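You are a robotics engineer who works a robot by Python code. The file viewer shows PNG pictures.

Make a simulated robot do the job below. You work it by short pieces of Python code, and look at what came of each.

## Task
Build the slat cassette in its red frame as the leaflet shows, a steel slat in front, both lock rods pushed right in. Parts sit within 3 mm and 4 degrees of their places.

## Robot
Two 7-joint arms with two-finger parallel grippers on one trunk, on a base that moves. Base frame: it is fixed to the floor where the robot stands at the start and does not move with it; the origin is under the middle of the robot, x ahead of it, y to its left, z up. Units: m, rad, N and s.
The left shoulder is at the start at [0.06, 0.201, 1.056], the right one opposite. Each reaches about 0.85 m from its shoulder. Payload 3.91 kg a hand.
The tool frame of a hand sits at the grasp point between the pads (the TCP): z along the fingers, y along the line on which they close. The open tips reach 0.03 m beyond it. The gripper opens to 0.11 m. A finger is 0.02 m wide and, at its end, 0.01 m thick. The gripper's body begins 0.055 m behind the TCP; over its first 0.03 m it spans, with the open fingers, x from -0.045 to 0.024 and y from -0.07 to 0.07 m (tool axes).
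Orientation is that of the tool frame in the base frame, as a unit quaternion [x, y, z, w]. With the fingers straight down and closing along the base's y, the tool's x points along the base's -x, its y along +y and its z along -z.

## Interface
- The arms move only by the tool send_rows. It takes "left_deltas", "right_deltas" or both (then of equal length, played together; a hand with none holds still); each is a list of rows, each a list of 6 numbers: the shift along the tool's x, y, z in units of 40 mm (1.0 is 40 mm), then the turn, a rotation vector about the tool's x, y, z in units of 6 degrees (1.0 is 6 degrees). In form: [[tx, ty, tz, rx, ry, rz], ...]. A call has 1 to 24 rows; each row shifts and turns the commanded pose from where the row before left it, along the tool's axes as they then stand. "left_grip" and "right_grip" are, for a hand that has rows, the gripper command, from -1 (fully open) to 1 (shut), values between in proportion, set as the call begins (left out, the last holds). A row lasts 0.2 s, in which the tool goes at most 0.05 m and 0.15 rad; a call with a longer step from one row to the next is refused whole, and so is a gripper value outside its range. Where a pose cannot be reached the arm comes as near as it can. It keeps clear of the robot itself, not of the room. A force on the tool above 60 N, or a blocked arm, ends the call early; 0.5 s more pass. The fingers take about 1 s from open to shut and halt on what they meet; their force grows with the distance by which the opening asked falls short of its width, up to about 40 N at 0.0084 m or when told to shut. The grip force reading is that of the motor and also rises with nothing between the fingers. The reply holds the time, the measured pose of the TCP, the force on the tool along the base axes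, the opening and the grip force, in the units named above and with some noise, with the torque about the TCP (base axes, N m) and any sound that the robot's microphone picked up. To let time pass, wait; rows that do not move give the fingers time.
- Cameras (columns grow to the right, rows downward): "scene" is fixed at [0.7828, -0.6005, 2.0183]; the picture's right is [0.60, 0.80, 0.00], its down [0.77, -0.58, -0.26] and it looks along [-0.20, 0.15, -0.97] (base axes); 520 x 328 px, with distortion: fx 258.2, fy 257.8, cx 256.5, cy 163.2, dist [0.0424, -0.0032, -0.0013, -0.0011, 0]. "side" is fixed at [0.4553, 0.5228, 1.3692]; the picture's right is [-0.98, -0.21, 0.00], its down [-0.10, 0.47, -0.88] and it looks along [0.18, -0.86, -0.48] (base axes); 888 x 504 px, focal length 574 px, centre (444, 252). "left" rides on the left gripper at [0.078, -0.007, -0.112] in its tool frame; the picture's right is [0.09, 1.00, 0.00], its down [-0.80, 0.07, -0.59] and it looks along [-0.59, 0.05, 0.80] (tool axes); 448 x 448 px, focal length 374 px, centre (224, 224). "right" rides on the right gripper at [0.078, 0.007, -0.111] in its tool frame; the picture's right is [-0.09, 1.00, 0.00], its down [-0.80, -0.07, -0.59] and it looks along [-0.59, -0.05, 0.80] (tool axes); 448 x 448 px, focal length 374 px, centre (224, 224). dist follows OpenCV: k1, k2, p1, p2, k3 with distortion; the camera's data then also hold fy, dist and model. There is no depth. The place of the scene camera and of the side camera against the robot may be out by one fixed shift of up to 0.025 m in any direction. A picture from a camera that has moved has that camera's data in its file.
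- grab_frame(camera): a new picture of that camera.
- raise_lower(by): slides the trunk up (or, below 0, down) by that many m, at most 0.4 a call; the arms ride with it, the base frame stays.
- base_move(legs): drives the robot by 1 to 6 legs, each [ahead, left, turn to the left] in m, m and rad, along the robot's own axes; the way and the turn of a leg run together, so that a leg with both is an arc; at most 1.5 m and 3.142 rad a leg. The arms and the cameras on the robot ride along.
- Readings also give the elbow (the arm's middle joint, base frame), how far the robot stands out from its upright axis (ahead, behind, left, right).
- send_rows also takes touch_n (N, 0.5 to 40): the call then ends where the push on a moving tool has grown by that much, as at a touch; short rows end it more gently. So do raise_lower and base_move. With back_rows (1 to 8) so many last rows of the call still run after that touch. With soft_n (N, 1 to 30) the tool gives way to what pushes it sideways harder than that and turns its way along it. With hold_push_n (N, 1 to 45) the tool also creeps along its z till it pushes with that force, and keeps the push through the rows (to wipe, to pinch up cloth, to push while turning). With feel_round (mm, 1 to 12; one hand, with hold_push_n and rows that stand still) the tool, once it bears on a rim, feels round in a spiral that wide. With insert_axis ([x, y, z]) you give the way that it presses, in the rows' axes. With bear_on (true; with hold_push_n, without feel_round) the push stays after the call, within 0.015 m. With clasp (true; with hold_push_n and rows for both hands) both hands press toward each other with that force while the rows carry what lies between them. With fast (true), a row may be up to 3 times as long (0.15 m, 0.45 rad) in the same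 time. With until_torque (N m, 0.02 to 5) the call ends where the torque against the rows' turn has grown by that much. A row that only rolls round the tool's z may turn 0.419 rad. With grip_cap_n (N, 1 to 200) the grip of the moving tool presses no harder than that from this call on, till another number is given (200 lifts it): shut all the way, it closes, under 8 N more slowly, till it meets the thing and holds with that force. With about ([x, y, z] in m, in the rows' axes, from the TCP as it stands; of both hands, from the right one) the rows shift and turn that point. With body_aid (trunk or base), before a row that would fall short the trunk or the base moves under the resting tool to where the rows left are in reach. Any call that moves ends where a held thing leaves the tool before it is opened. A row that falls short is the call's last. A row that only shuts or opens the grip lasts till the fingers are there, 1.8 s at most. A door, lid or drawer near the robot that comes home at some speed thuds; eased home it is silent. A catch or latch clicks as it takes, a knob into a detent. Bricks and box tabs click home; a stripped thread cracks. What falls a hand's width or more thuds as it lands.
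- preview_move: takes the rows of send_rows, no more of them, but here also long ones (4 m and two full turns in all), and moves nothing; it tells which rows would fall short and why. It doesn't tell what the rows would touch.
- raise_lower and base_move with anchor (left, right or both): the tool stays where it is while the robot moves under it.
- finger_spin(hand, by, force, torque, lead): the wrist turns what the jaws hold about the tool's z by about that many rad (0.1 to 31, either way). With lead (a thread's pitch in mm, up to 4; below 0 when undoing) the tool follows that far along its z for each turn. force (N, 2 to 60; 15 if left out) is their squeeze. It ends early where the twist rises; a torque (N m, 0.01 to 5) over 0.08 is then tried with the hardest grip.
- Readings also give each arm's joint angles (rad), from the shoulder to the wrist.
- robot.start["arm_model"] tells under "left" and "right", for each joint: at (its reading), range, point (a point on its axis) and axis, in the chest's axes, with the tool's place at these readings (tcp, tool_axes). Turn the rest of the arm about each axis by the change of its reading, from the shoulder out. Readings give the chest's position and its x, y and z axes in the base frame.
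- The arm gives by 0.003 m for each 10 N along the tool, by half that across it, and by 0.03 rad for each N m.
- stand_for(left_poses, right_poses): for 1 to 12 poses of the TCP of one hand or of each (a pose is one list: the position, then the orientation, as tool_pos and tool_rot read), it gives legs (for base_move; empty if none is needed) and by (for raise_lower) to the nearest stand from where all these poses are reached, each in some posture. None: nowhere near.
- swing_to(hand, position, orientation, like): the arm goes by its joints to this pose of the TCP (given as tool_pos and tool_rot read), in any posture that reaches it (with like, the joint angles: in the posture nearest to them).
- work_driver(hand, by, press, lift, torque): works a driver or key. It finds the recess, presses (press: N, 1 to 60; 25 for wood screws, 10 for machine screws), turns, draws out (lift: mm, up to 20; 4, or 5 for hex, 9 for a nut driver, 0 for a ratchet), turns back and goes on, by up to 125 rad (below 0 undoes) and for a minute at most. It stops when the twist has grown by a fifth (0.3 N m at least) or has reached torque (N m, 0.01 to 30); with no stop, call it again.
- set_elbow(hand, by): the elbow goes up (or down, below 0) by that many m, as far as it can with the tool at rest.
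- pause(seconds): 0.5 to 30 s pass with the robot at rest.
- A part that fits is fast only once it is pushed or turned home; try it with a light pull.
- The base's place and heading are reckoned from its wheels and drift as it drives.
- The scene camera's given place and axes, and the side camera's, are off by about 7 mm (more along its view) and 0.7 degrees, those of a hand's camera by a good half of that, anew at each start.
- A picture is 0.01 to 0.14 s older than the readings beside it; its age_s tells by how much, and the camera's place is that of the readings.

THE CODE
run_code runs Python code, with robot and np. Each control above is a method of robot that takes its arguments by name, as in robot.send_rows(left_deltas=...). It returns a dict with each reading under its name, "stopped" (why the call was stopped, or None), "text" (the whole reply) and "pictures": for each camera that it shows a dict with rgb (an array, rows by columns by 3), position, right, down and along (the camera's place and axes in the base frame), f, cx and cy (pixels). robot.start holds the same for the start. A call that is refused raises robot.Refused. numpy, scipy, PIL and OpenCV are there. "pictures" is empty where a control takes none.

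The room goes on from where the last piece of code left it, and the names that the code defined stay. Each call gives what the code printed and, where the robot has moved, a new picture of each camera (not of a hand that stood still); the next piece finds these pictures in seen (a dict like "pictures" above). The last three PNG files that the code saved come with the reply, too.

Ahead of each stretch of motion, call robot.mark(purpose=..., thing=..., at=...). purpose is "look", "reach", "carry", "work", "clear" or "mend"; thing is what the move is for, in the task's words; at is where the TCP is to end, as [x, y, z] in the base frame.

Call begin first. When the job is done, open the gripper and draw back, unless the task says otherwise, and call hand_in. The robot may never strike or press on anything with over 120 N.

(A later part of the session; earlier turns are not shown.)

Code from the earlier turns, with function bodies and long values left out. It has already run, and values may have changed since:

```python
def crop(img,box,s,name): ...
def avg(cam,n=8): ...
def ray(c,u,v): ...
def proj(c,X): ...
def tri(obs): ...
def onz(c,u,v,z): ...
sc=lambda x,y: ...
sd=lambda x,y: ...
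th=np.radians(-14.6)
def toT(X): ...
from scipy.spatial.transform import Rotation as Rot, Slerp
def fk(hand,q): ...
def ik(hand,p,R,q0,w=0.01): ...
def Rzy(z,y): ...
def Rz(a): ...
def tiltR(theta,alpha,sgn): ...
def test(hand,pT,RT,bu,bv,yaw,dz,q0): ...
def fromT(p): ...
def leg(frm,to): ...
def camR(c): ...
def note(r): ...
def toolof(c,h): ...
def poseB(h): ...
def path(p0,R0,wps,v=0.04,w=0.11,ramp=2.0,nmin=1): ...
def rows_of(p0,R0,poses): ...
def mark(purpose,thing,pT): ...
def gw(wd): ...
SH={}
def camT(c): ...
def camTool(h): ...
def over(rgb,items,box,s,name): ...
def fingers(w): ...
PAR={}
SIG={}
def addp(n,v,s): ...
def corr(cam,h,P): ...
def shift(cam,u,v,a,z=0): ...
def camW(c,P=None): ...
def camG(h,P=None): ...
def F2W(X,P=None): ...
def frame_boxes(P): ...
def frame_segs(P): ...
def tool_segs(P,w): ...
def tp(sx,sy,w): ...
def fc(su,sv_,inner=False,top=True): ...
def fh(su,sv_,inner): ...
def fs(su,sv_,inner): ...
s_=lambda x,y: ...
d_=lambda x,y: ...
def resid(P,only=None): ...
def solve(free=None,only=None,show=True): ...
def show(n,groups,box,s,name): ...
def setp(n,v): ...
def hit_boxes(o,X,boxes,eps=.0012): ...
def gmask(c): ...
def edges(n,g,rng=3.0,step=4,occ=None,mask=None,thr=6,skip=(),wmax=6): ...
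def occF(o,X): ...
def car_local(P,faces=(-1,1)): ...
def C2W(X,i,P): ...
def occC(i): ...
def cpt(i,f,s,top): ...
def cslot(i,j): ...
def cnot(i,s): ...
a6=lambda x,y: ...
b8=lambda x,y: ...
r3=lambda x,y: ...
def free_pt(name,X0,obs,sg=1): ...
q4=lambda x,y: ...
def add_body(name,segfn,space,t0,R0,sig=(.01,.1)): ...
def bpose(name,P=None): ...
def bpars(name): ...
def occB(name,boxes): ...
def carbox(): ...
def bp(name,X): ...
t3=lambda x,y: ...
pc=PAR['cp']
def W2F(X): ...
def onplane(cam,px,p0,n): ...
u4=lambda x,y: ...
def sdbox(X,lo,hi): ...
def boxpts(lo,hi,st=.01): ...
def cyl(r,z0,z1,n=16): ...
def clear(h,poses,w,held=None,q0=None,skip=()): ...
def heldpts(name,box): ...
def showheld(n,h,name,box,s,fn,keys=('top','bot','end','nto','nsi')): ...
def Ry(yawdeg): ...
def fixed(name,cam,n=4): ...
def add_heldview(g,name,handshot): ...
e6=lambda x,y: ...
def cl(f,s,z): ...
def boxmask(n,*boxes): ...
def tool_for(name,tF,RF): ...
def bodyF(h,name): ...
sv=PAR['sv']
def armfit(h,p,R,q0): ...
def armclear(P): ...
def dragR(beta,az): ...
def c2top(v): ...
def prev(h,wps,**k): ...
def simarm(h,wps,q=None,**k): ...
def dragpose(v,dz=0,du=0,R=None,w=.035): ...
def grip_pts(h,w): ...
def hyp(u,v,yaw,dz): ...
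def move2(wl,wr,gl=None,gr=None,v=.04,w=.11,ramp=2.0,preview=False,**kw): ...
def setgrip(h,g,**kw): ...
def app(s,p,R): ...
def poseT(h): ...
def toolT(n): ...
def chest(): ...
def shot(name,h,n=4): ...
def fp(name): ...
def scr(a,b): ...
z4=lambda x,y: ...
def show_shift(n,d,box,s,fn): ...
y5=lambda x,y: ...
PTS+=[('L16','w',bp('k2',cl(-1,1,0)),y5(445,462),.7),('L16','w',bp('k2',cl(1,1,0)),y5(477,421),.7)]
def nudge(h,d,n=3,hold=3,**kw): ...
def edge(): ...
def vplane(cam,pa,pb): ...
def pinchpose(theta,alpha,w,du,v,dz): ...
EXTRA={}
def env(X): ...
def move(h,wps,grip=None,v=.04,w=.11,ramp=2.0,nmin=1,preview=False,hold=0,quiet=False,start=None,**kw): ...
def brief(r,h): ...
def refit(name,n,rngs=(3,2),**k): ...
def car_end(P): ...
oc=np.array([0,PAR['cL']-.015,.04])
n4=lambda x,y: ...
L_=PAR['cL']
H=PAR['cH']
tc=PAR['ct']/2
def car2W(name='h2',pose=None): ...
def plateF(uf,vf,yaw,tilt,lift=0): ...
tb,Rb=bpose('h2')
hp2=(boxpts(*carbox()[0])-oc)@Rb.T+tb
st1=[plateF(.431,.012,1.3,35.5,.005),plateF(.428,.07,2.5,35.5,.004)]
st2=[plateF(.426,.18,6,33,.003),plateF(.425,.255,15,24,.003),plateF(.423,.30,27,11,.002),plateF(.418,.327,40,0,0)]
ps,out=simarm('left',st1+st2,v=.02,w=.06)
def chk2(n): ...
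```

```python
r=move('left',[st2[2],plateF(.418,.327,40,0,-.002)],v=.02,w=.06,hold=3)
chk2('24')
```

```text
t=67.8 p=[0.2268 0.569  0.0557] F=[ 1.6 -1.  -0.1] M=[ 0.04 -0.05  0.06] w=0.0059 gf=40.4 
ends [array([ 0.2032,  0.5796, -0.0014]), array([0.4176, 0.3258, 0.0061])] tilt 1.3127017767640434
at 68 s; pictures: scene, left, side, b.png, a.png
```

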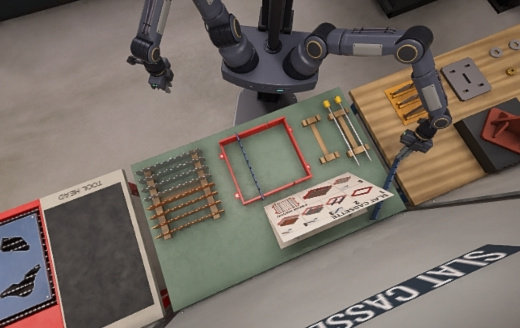

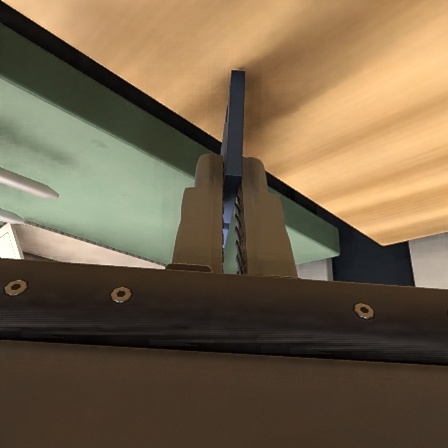

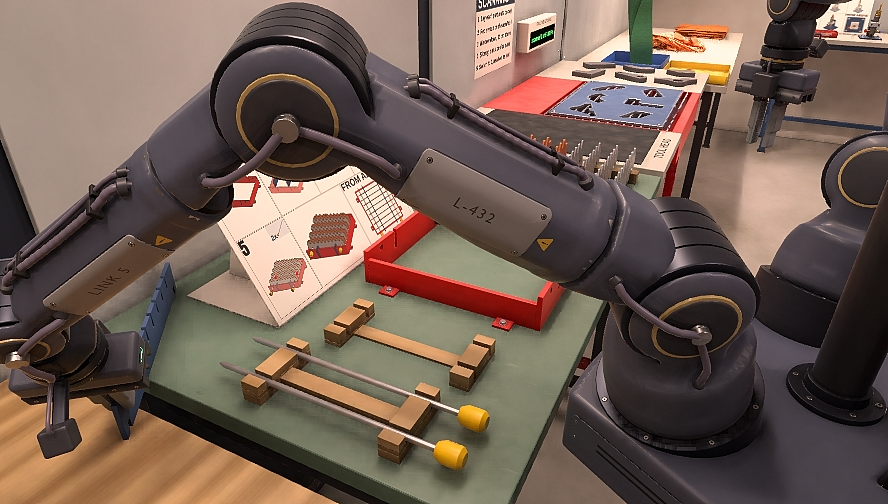

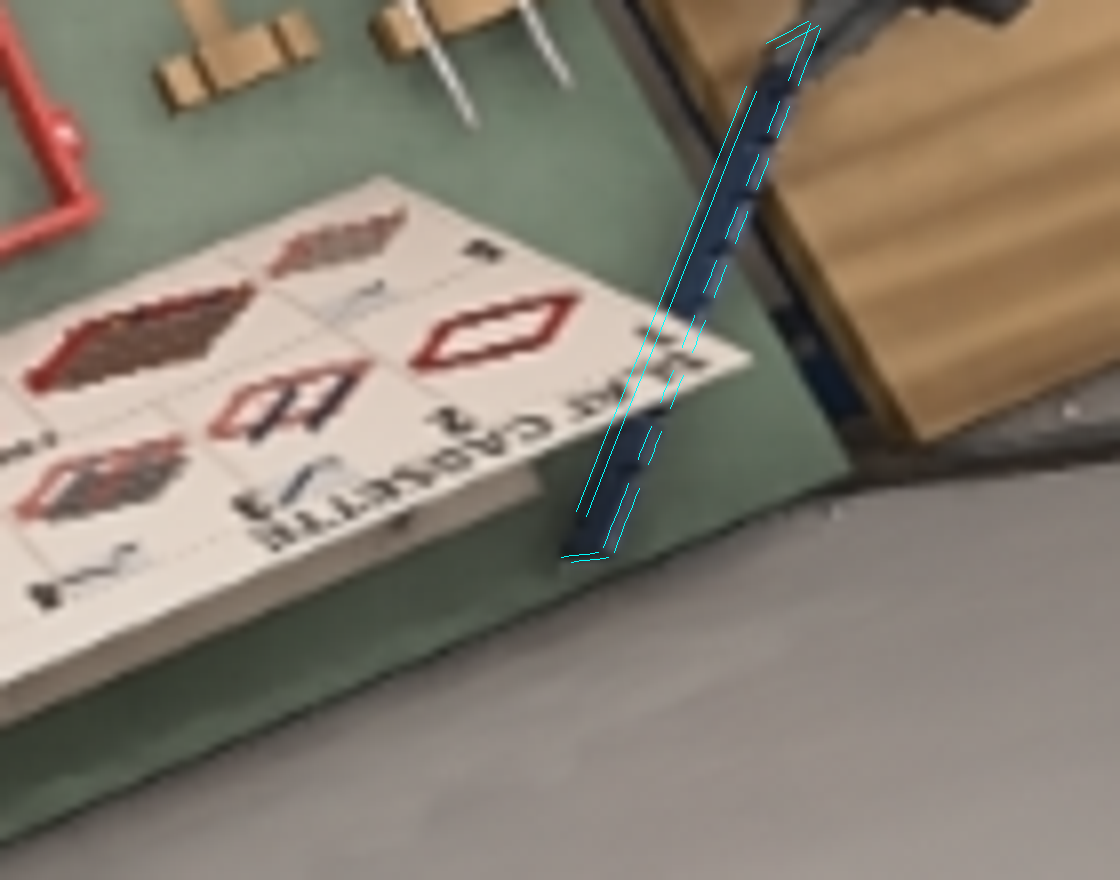

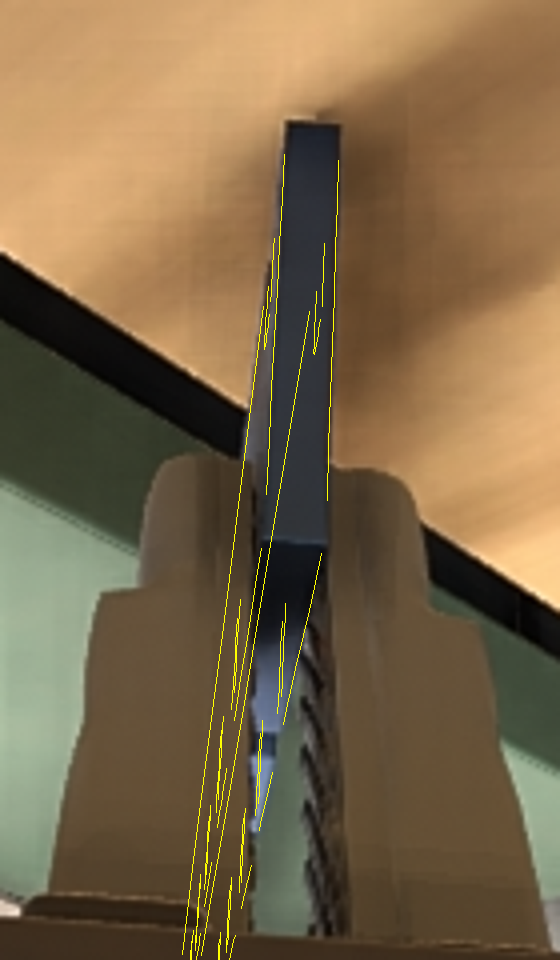

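```python
t,R=car2W();print('roll',np.degrees(R[2,0]))
yaw2=np.arctan2(-R[0,1],R[1,1]);R2=Rz(yaw2);t2=np.array([t[0],t[1],PAR['fz']]);print(t2,np.degrees(yaw2))
def onplate(t2,R2,s,ztip,alpha):
    Rt=R2@tiltR(0,alpha,1);return t2+R2@[0,s,ztip]-Rt@[0,0,.03],Rt
EXTRA['car']=(t2,R2,carbox()[0])
wp=[onplate(t2,R2,.07,.036,20),onplate(t2,R2,.012,.030,12)]
ps,out=simarm('left',wp+[onplate(t2,R2,-.004,.016,12)],v=.025,w=.08);print(clear('left',ps,.026));print(out[-1][0],out[-1][1],armclear(out[-1][2]))
mark('reach','blue carrier (left one), at its middle',onplate(t2,R2,-.004,.016,12)[0])
setgrip('left',gw(.026))
shot('L25','left');crop(SH['L25']['rgb'],(130,30,330,280),3,'c.png')
add_body('k4',car_local,'w',t2,R2,sig=(.004,.015))
for k in('k4_t2',): SIG[k]=3e-4
for k in('k4_r0','k4_r1'): SIG[k]=.002
refit('k4','L25',rngs=(4,2),skip=('slot','nside','ntop'));show('L25',['k4'],(130,30,330,280),4,'a.png')
```

```text
roll -0.22765017886761954
[ 0.3269  0.4466 -0.0069] 39.402741738870695
[(('fing', 'car'), np.float64(0.0099), 0), (('fing', 'table'), np.float64(0.0139), 8), (('fing', 'wood'), np.float64(0.0316), 0), (('body', 'car'), np.float64(0.0425), 8), (('fing', 'rods'), np.float64(0.055), 3), (('body', 'board'), np.float64(0.0667), 8), (('cam', 'car'), np.float64(0.0696), 8)]
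[ 0.5714  1.0591 -0.2888  0.6655  0.1816  1.1069 -1.1176] 3.6485107219449836e-07 {'wristJ': ('board', 0.101), 'fore': ('board', 0.111), 'elbow': ('rods', 0.247)}
t=69.8 p=[0.2282 0.5686 0.054 ] F=[-0.  -0.3 -0.1] M=[ 0.02 -0.01  0.01] w=0.0257 gf=0.2 
rms 0.335 114 k4_t0=324.9±0.8 k4_t1=450.8±0.9 k4_t2=-6.9±0.3 k4_r0=-0.2±1.8 k4_r1=0.1±1.7 k4_r2=0.3±1.2
at 70 s; pictures: scene, left, side, c.png, a.png
```

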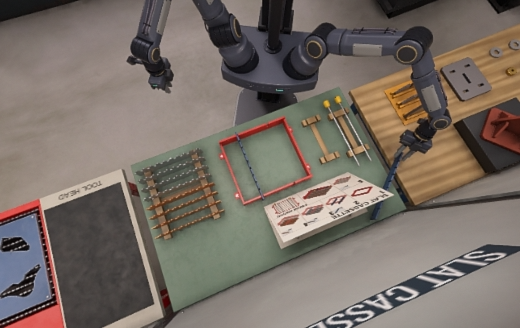

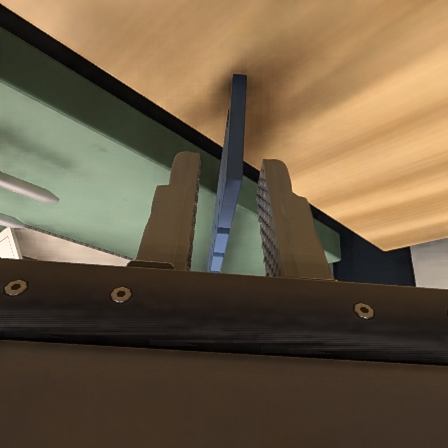

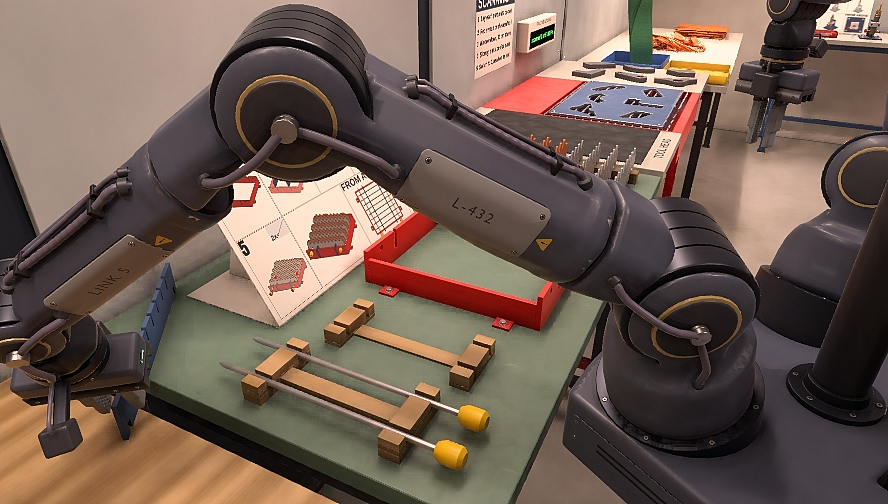

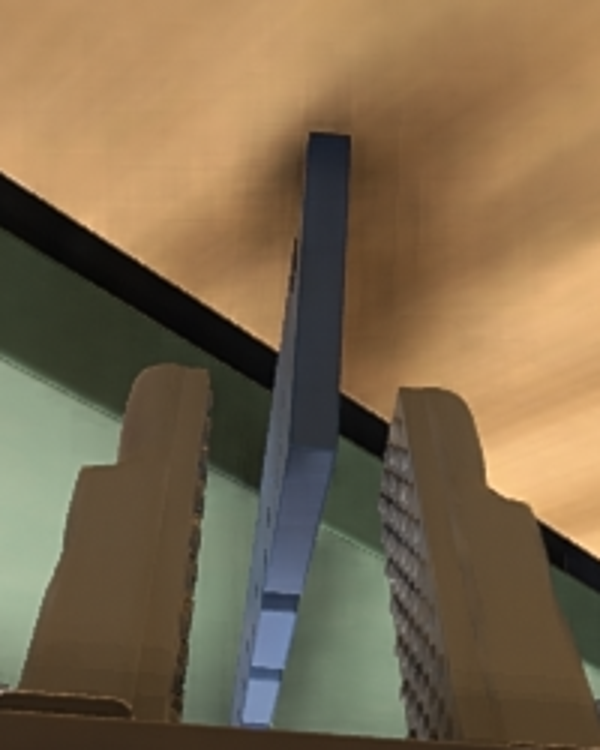

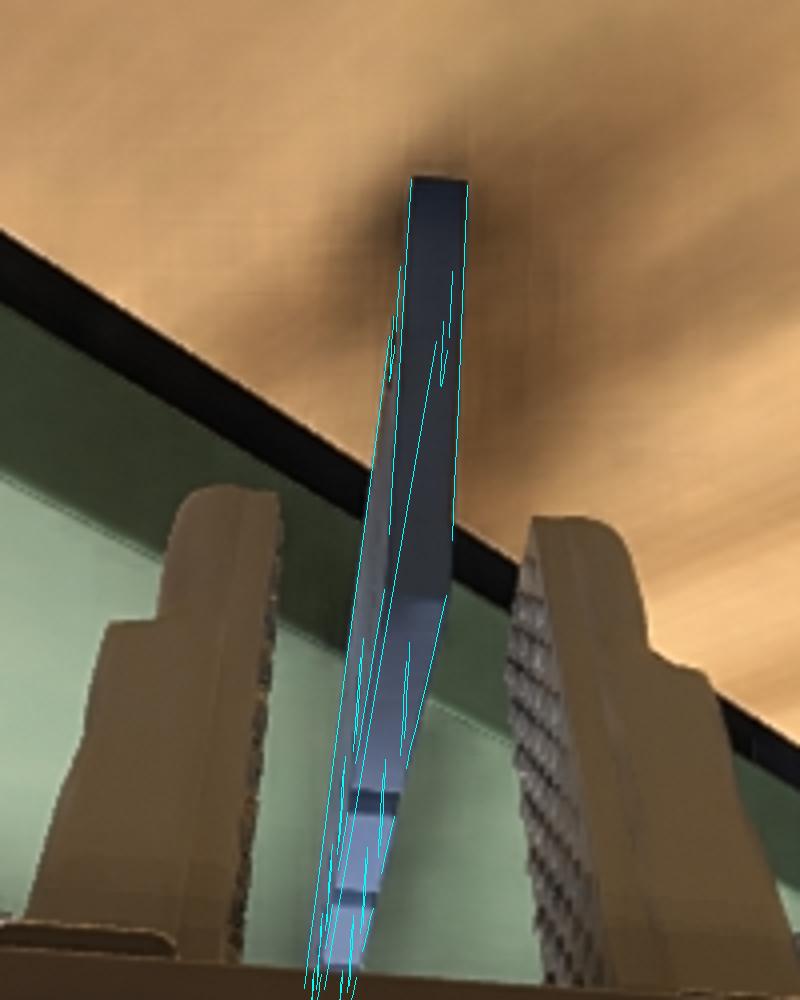

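```python
t2=t2+R2@[.001,0,0]
wp=[onplate(t2,R2,.07,.032,20),onplate(t2,R2,-.004,.016,12)]
r=move('left',wp,v=.025,w=.08)
shot('L26','left')
for k,v_ in zip(('k4_t0','k4_t1'),t2): setp(k,v_)
show('L26',['k4','tool'],(130,0,330,280),4,'a.png')
```

```text
t=71.9 p=[0.3259 0.4483 0.0379] F=[ 0.6 -0.7 -0.4] M=[ 0.02 -0.   -0.01] w=0.0257 gf=0.1
at 72 s; pictures: scene, left, side, a.png
```

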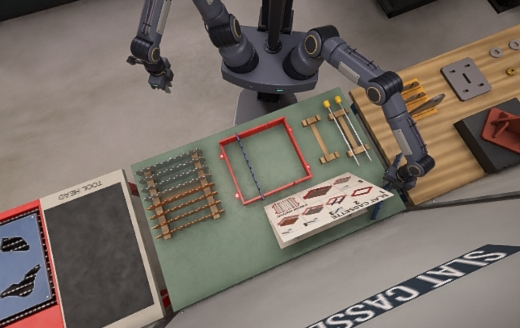

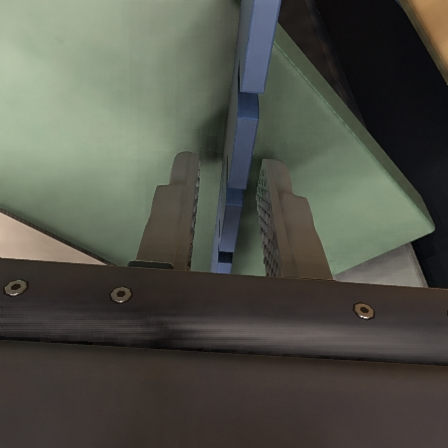

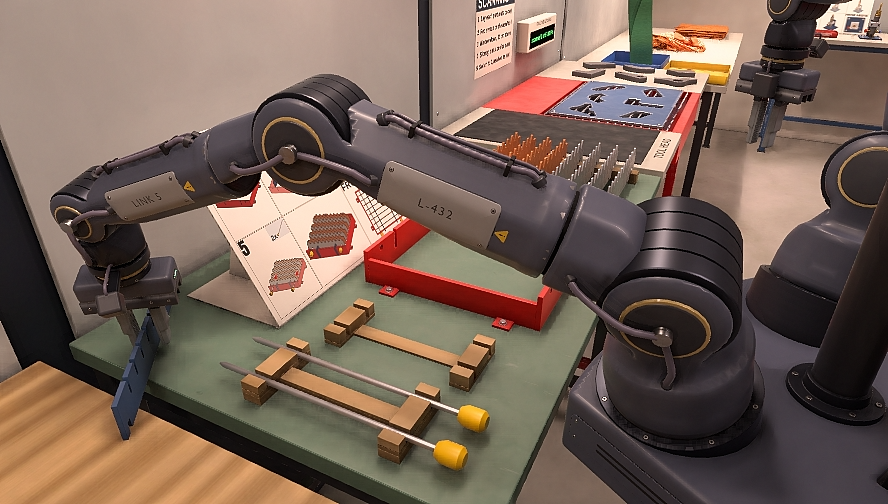

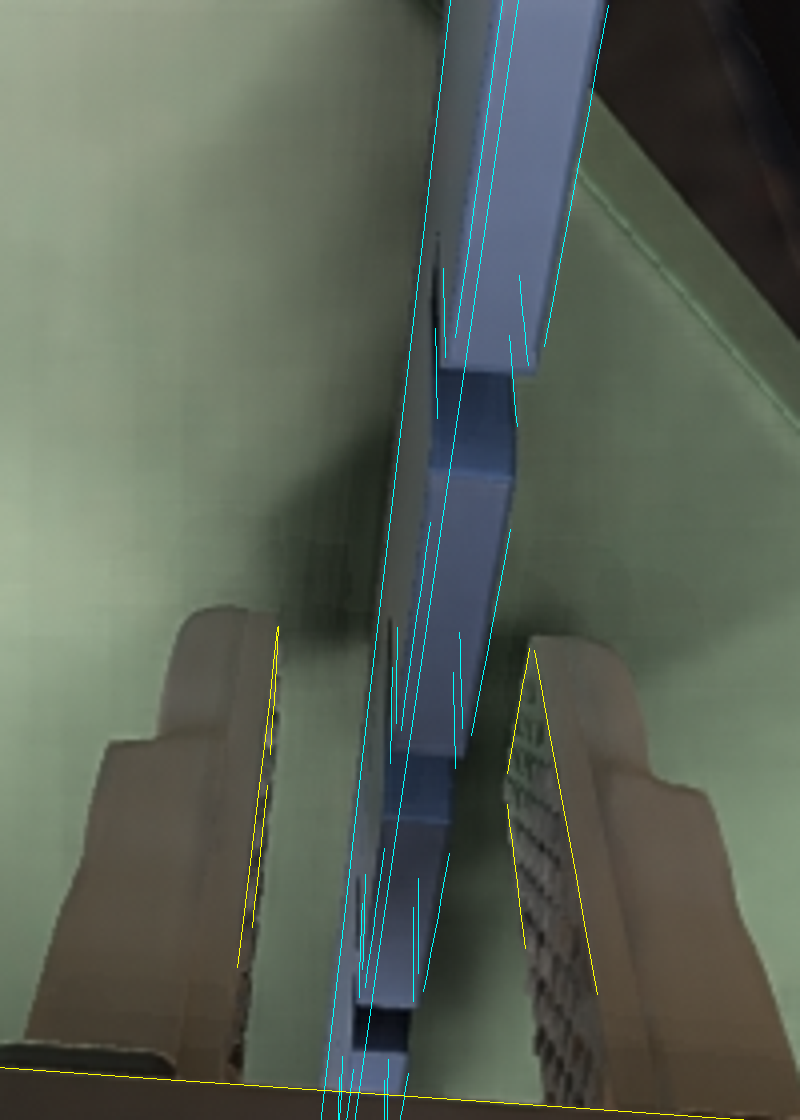

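```python
setgrip('left',1);shot('L27','left')
p,Rt=toolT('L27');Rb0=Rt.T@R2;t0=Rt.T@(t2-p)
add_body('h3',car_local,'tool',t0,Rb0,sig=(.004,.02));setp('h3_t1',0);SIG['h3_t1']=.0005;SIG['h3_r1']=.005
EXTRA.clear();hp3=heldpts('h3',carbox()[0])
def carF(u,v,z,yaw): return tool_for('h3',[u,v,z],Rz(np.radians(yaw)))
c0=W2F(t2)
wp=[carF(c0[0]-.008,c0[1]+.008,.035,43),carF(.215,.465,.085,66),carF(.06,.40,.092,86),carF(0.0,.22,.092,90),carF(0,sv,.08,90)]
ps,out=simarm('left',wp,v=.035,w=.09,ramp=3);print(len(ps),clear('left',ps[2:],.006,hp3))
for (p,R),(q,e,P) in list(zip(ps,out))[::4]+[(ps[-1],out[-1])]: print(p,q,round(e,4))
prev('left',wp,v=.035,w=.09,ramp=3)
crop(SH['L27']['rgb'],(130,0,330,280),4,'a.png')
```

```text
t=72.7 p=[0.3245 0.449  0.0375] F=[ 0.7  0.3 -0.5] M=[-0.01 -0.01 -0.02] w=0.0057 gf=40.3 
24 [(('held', 'frame'), np.float64(0.0206), 21), (('held', 'wall'), np.float64(0.0241), 0), (('held', 'board'), np.float64(0.0391), 11), (('held', 'wood'), np.float64(0.0419), 0), (('held', 'table'), np.float64(0.0419), 0), (('held', 'rods'), np.float64(0.0439), 3), (('held', 'base'), np.float64(0.0476), 0)]
[0.3239 0.4504 0.0429] [ 0.5762  1.048  -0.2777  0.6673  0.1683  1.1118 -1.1133] 0.0
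[0.2792 0.4593 0.1073] [ 0.4712  0.7757 -0.3642  1.0266  0.1633  0.9982 -0.8908] 0.0
[0.1697 0.4484 0.1264] [ 0.2357  0.4638 -0.5334  1.6038  0.0869  0.7161 -0.546 ] 0.0
[0.058  0.3797 0.1295] [-0.2791  0.2721 -0.8054  2.0612 -0.2088  0.5186  0.1093] 0.0
[0.0117 0.2547 0.1295] [-0.7127  0.4225 -0.8552  2.126  -0.2436  0.5151  0.6035] 0.0
[0.006  0.1211 0.1233] [-0.8152  0.7025 -0.7064  1.8753 -0.0888  0.6225  0.803 ] 0.0
[0.0057 0.0711 0.1175] [-0.8245  0.8119 -0.6593  1.7404 -0.0453  0.6787  0.8545] 0.0
24 every row is in reach
at 73 s; pictures: scene, left, side, a.png
```

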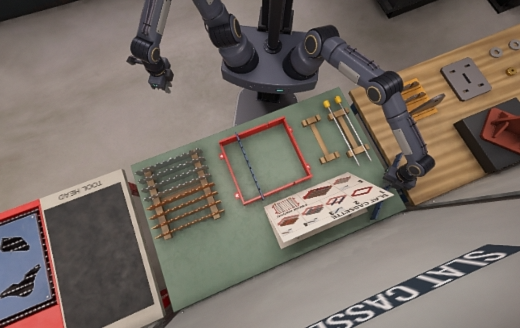

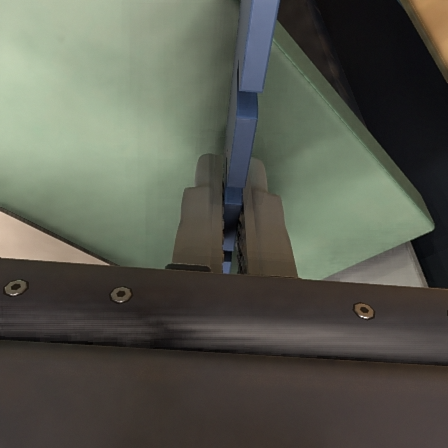

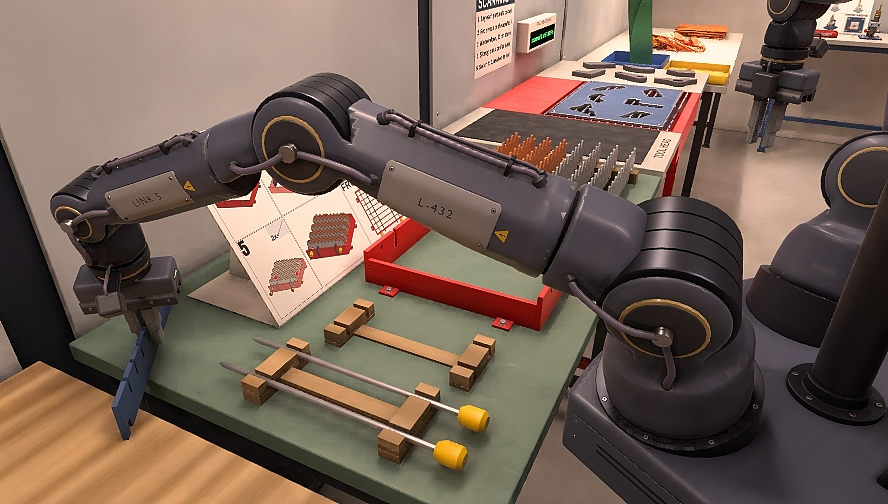

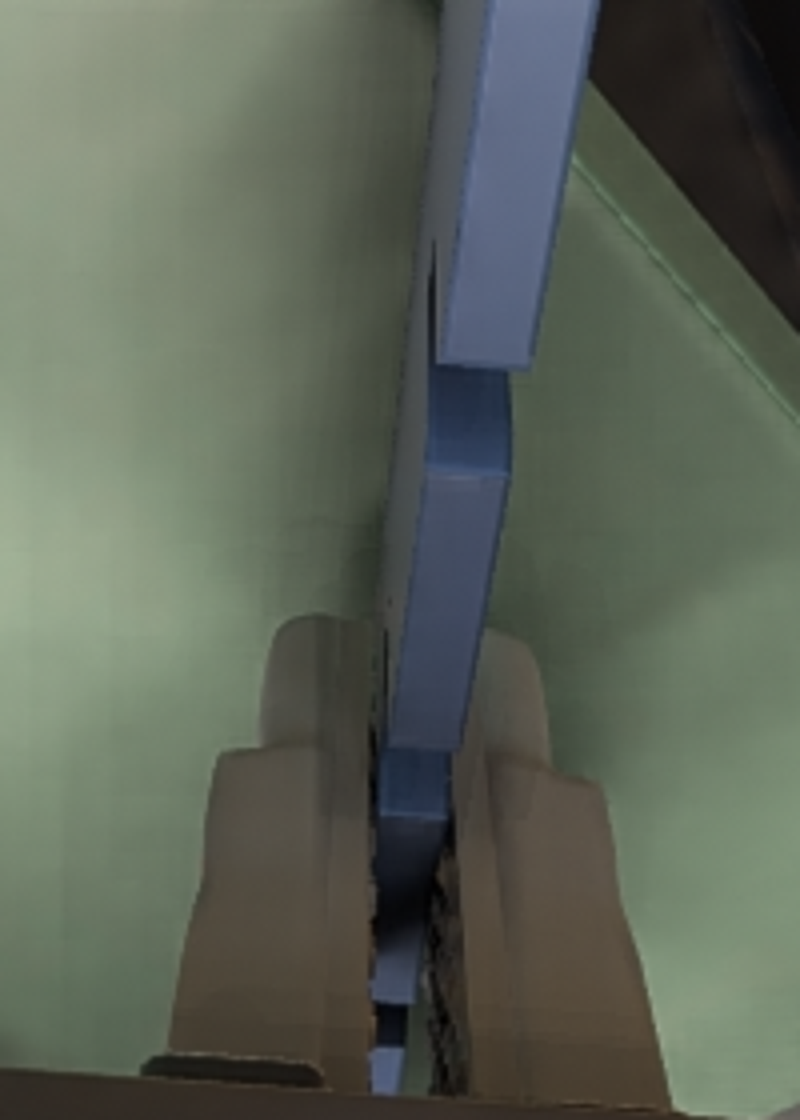

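```python
f4=lambda x,y:(130+x/4,y/4)
for X,px in[((-tc,1.5*pc+.0045,H),(441,360)),((tc,1.5*pc+.0045,H),(530,368)),((-tc,1.5*pc-.0045,H),(427,471)),((tc,1.5*pc-.0045,H),(508,477)),((-tc,.5*pc+.0045,H),(390,745)),((tc,.5*pc+.0045,H),(459,750)),((-tc,.5*pc-.0045,H),(381,815)),((tc,.5*pc-.0045,H),(446,820))]:
    PTS.append(('L27','tool',bp('h3',np.array(X)),f4(*px),.7))
solve(bpars('h3'),['L27'])
wp=[carF(c0[0]-.008,c0[1]+.008,.035,43),carF(.215,.465,.085,66),carF(.06,.40,.092,86),carF(0.0,.22,.092,90),carF(0,sv,.08,90)]
mark('carry','blue carrier (left one)',carF(0,sv,.009,90)[0])
r=move('left',wp,v=.035,w=.09,ramp=3)
shot('L28','left');shot('R28','right');fixed('D28','side')
show('L28',['h3','frame'],(0,0,448,300),3,'a.png');showheld('D28','left','h3',(350,120,620,320),5,'b.png')
```

```text
rms 0.734 22 h3_t0=8.4±0.5 h3_t1=-0.0±0.4 h3_t2=44.8±0.7 h3_r0=-1.6±8.7 h3_r1=-0.3±4.9 h3_r2=2.5±5.0
t=78.6 p=[0.0103 0.0705 0.117 ] F=[ 0.6  0.4 -7.2] M=[-0.02 -0.03  0.01] w=0.0057 gf=39.9
at 79 s; pictures: scene, left, side, a.png, b.png
```

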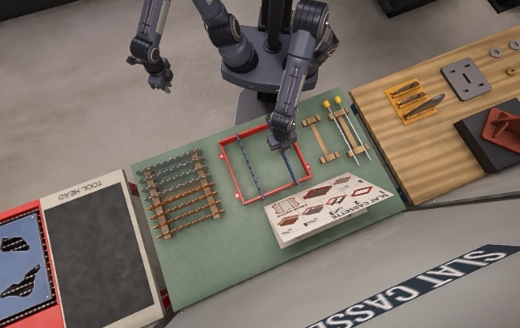

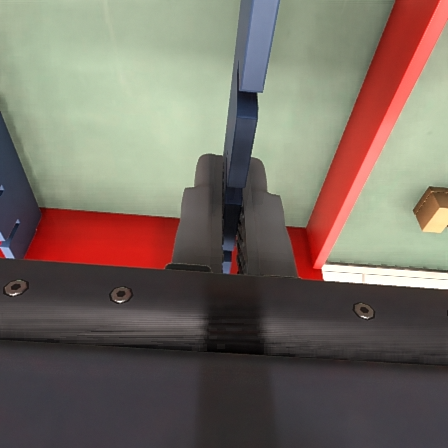

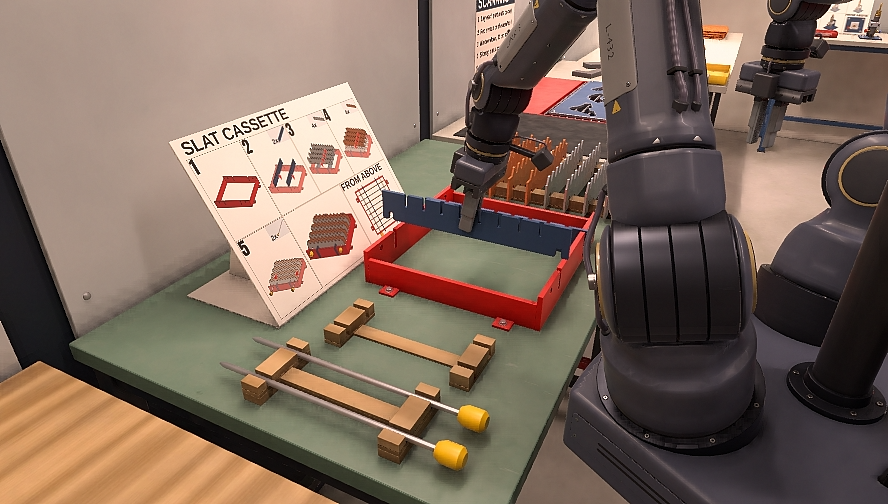

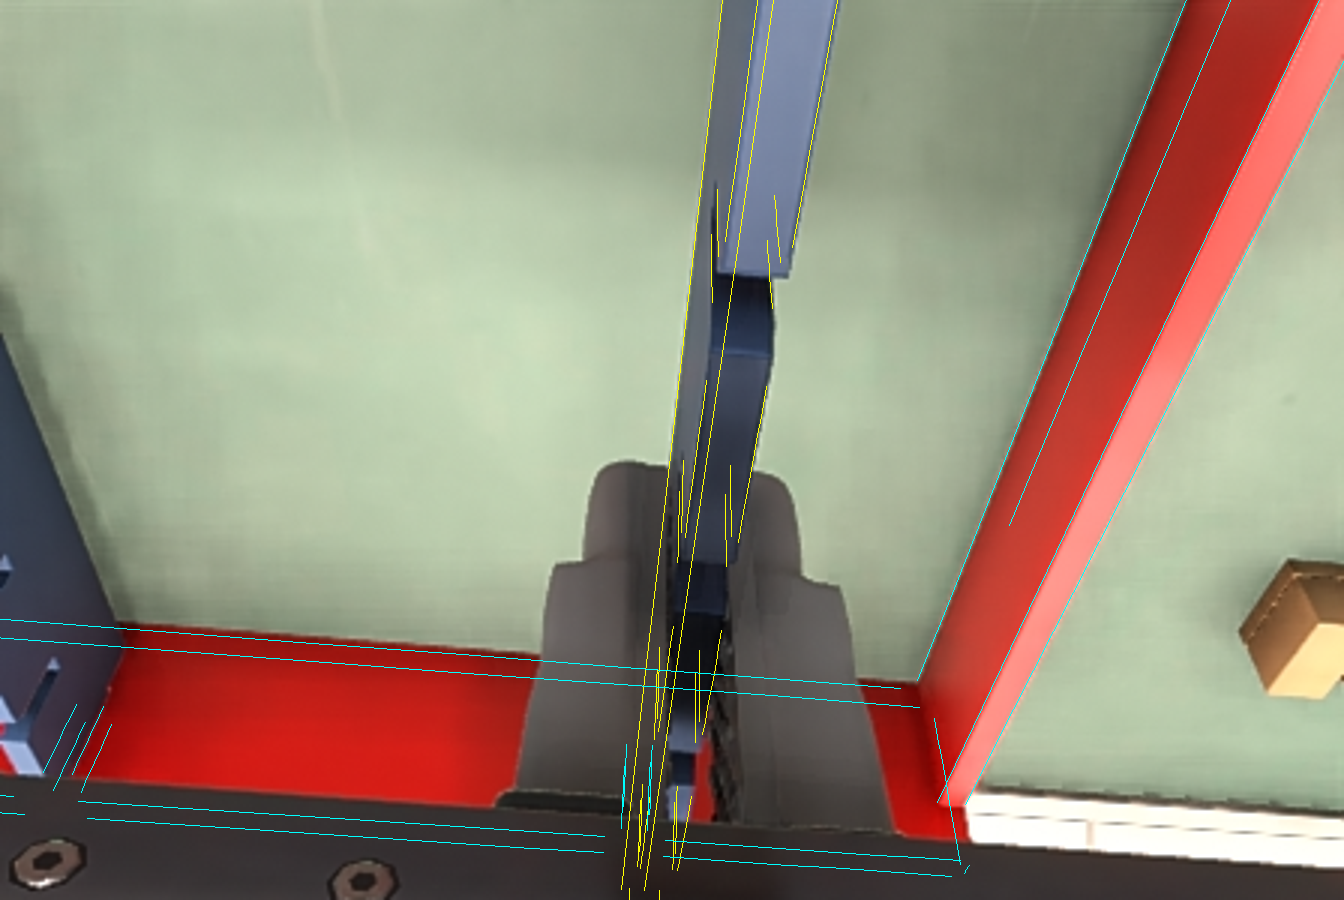

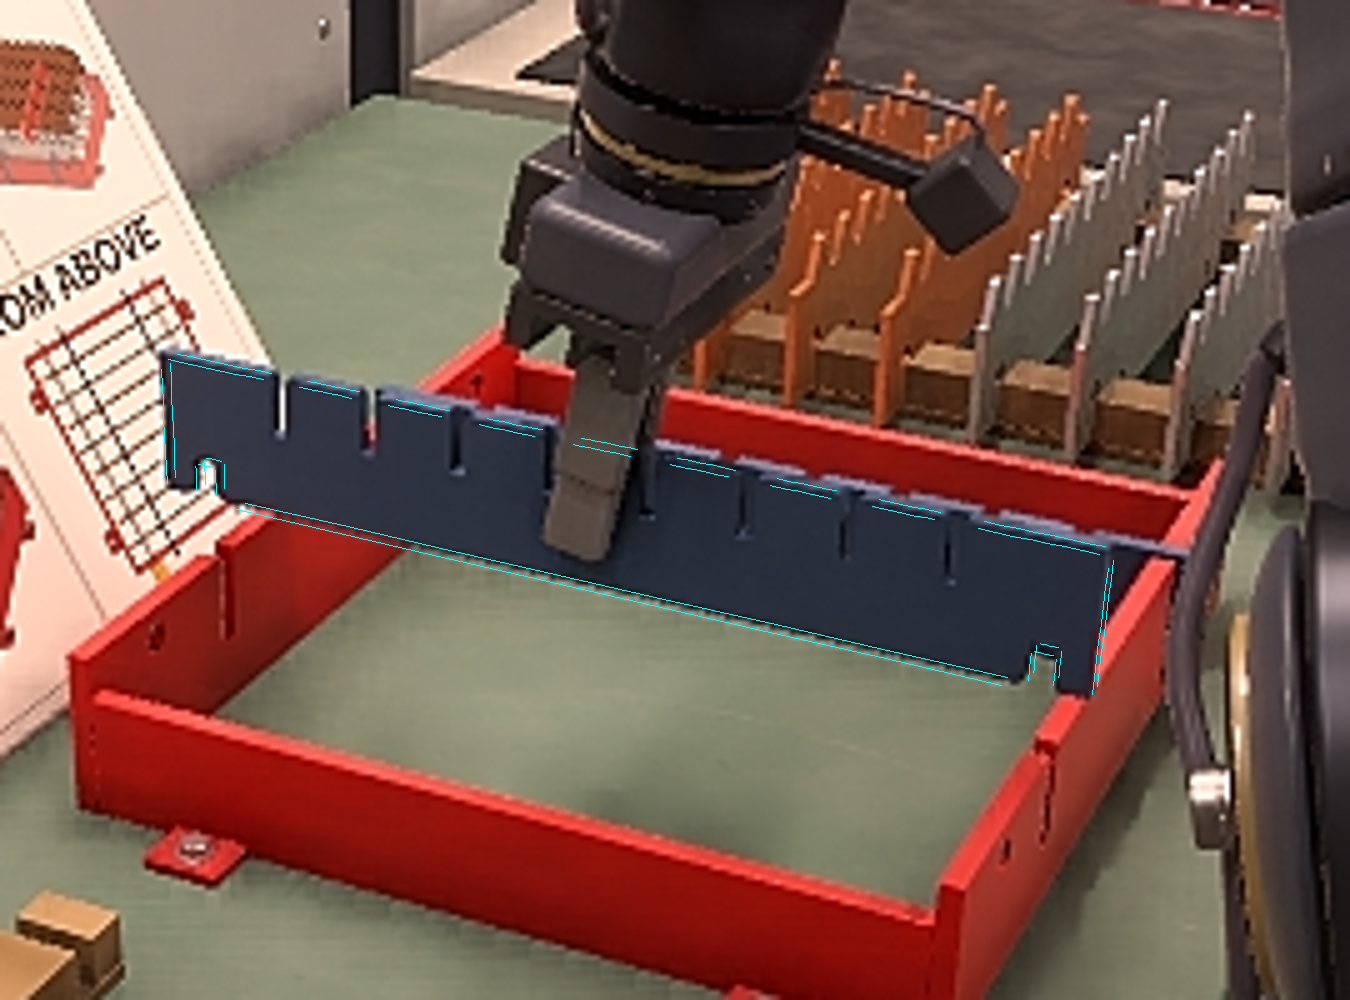

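```python
def localize(n,groups,masks=None,occs=None,sig=(.002,.002,.006),rngs=(3,2),show_=True,**k):
    # planar correction of one shot against things of known place; returns corrected tool pose
    s='q'+n;c=SH[n];base=c.get('stand')
    for a,sg in zip('uva',sig): addp(s+a,PAR[base+a] if base else 0,sg)
    c['stand']=s
    for rg in rngs:
        for g in groups: edges(n,g,rng=rg,occ=(occs or {}).get(g,occF),mask=masks,**k)
        solve([s+a for a in'uva'],[n],show=show_ and rg==rngs[-1])
    return toolT(n)
pb,Rb_=poseT('left')
pa,Ra=localize('L28',['frame'],boxmask('L28',(0,100,48,280),(215,0,290,200)))
print('corr',pa-pb,Rot.from_matrix(Ra@Rb_.T).as_rotvec())
occ28,pt28=add_heldview('h3w','h3','L28')
for rg in(2,1.5):
    edges('D28','h3w',rng=rg,occ=occ28(carbox()),mask=boxmask('D28',(455,190,485,235)),skip=('top-1','slot-1','nside-1','ntop-1'));solve(bpars('h3'),['D28','L27'],show=rg<2)
t,Rb=bpose('h3');print('carrier now',W2F(Ra@t+pa),Rot.from_matrix(Rz(-PAR['fa'])@Ra@Rb@Rz(-np.pi/2)).as_rotvec())
wp=[carF(0,sv,.067,90),carF(0,sv,.04,90),carF(0,sv,.005,90)]
r=move('left',wp,v=.006,ramp=1,touch_n=8,start=(pa,Ra))
t,RF=bodyF('left','h3');print(t,Rot.from_matrix(RF@Rz(-np.pi/2)).as_rotvec())
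fixed('D29','side');showheld('D29','left','h3',(350,150,620,330),5,'b.png')
```

```text
rms 0.288 94 qL28u=3.0±0.3 qL28v=1.9±0.1 qL28a=5.6±1.5
corr [ 0.0031 -0.0002  0.    ] [-0.     -0.     -0.0018]
rms 0.712 118 h3_t0=10.0±0.1 h3_t1=-0.3±0.4 h3_t2=42.5±0.2 h3_r0=-1.8±7.2 h3_r1=1.6±1.8 h3_r2=3.5±3.2
carrier now [0.0034 0.0738 0.0802] [ 0.0025  0.0031 -0.0005]
t=82.5 p=[0.0073 0.0726 0.0475] F=[ 0.5 -0.6 -7.3] M=[-0.04 -0.02 -0.06] w=0.0057 gf=40.4 STOP: stopped in row 14 (left hand): the force on the tool changed by as much as was asked; the commanded pose now l
[-0.0026  0.0759  0.0107] [ 0.0013 -0.0019  0.0009]
at 82 s; pictures: scene, left, side, b.png
```

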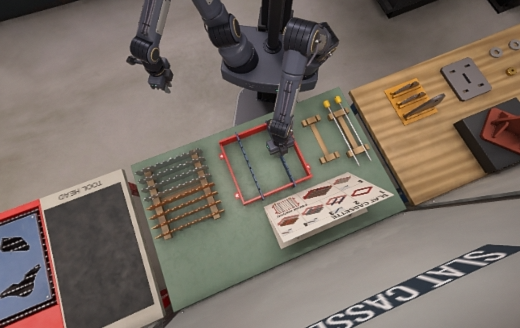

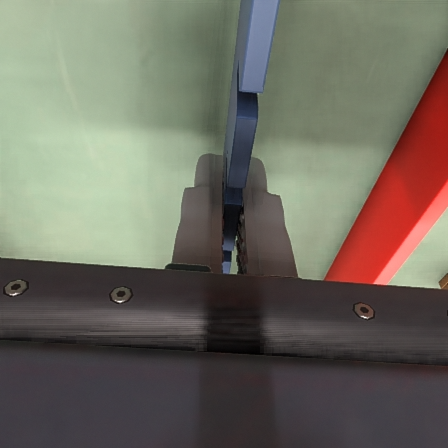

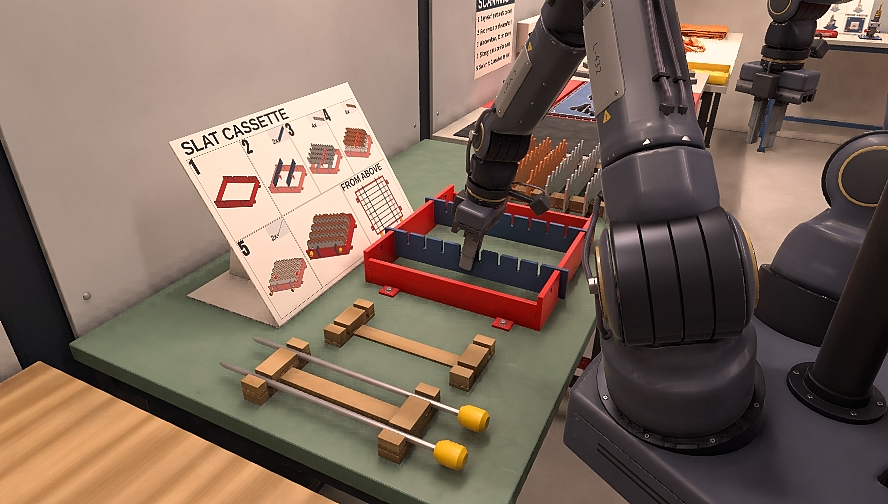

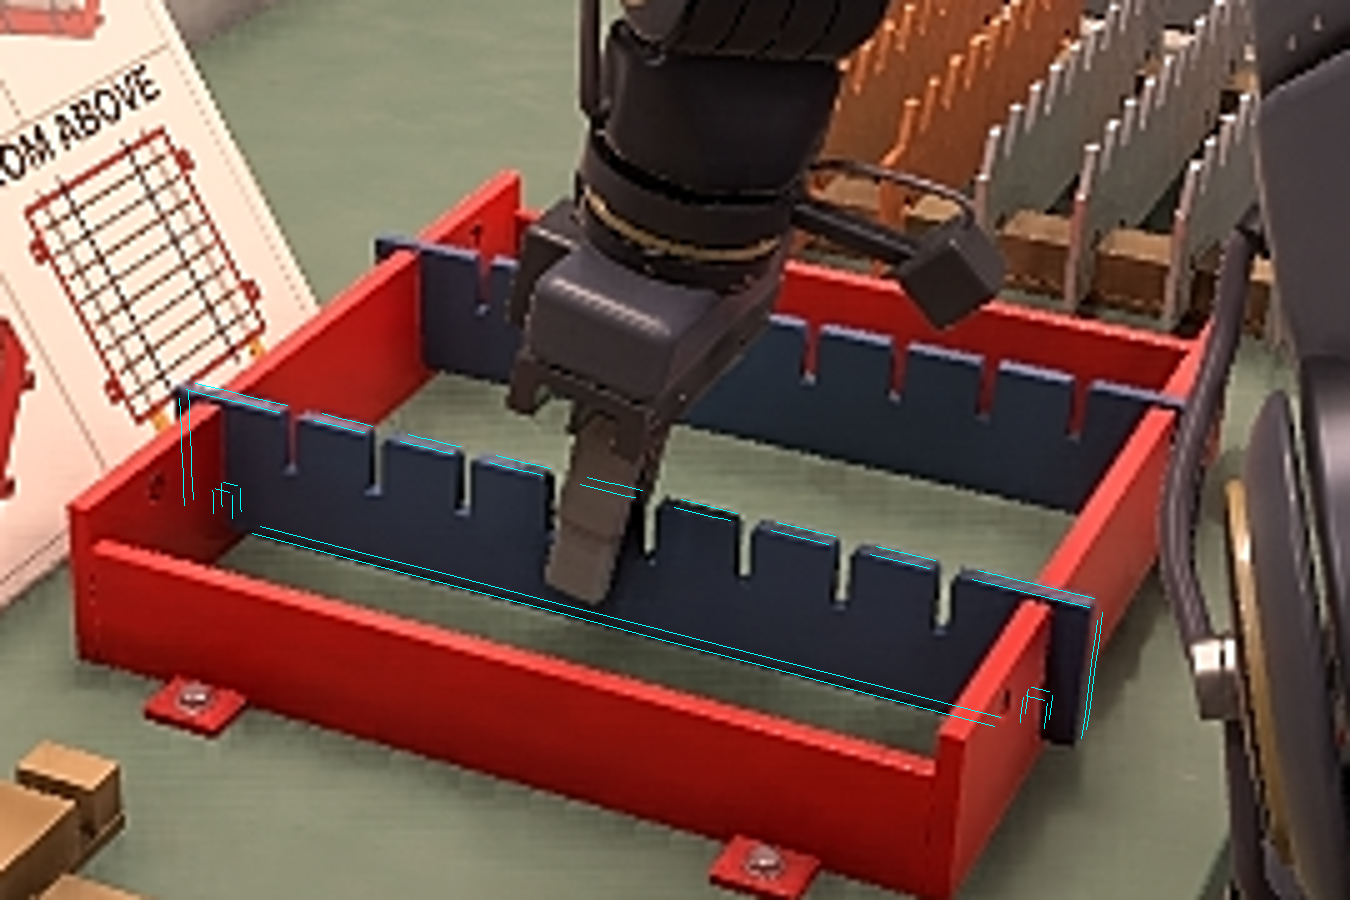

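```python
o,Rc=chest();p,R=poseT('left')
park=(o+Rc@[.20,.45,-.02],Rc@Rz(np.pi/2)@tiltR(0,10,1))
wp=[(p+[-.004,0,.07],R),([-.04,.25,.20],R),park]
ps,out=simarm('left',wp);print(out[-1][0],max(o_[1] for o_ in out),clear('left',ps[3:],.04)[:3]);prev('left',wp)
mark('clear','blue carrier (left one)',park[0])
setgrip('left',gw(.024))
r=move('left',wp,grip=gw(.045))
if not r['stopped']:
    mark('reach','steel slat 1',[-.13,-.40,.22])
    b0=r['robot x, y, heading'];b1=[*fromT([-.45,0.0,0])[:2],th-.02]
    r=robot.base_move(legs=[leg(b0,b1)]);note(r);print(r['stopped'],r['robot x, y, heading'],b1)
    for k,s in(('u',.008),('v',.008),('a',.02)): addp('s3'+k,PAR['s2'+k],s)
    CUR='s3';shot('R30','right');shot('L30','left');fixed('D30','side');print(poseT('right'))
    crop(SH['R30']['rgb'],(0,0,448,300),3,'a.png');crop(SH['D30']['rgb'],(350,120,660,330),4,'b.png')
```

```text
[-0.7388 -0.9367 -0.8172  2.0982 -0.9931  1.5802 -0.0208] 4.399293040156198e-06 [(('fing', 'frame'), np.float64(0.0873), 0), (('fing', 'table'), np.float64(0.1284), 0), (('fing', 'rack'), np.float64(0.1352), 2)]
16 every row is in reach
t=83.3 p=[0.0073 0.0725 0.0475] F=[-0.6 -0.7  0. ] M=[ 0.01  0.01 -0.01] w=0.024 gf=0.1 
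t=87.7 p=[-0.0641  0.5245  0.2284] F=[-0.1  0.2 -0.5] M=[ 0.02 -0.   -0.03] w=0.0448 gf=0.1 
None [0.131, -0.2671, -0.26] [np.float64(0.12853087328311286), np.float64(-0.26656878879059887), np.float64(-0.27481807079117215)]
(array([-0.1279, -0.4047,  0.2192]), array([[-0.0177, -0.9998,  0.0043],
       [-0.9998,  0.0176, -0.0036],
       [ 0.0035, -0.0043, -1.    ]]))
at 90 s; pictures: scene, right, left, side, a.png, b.png
```

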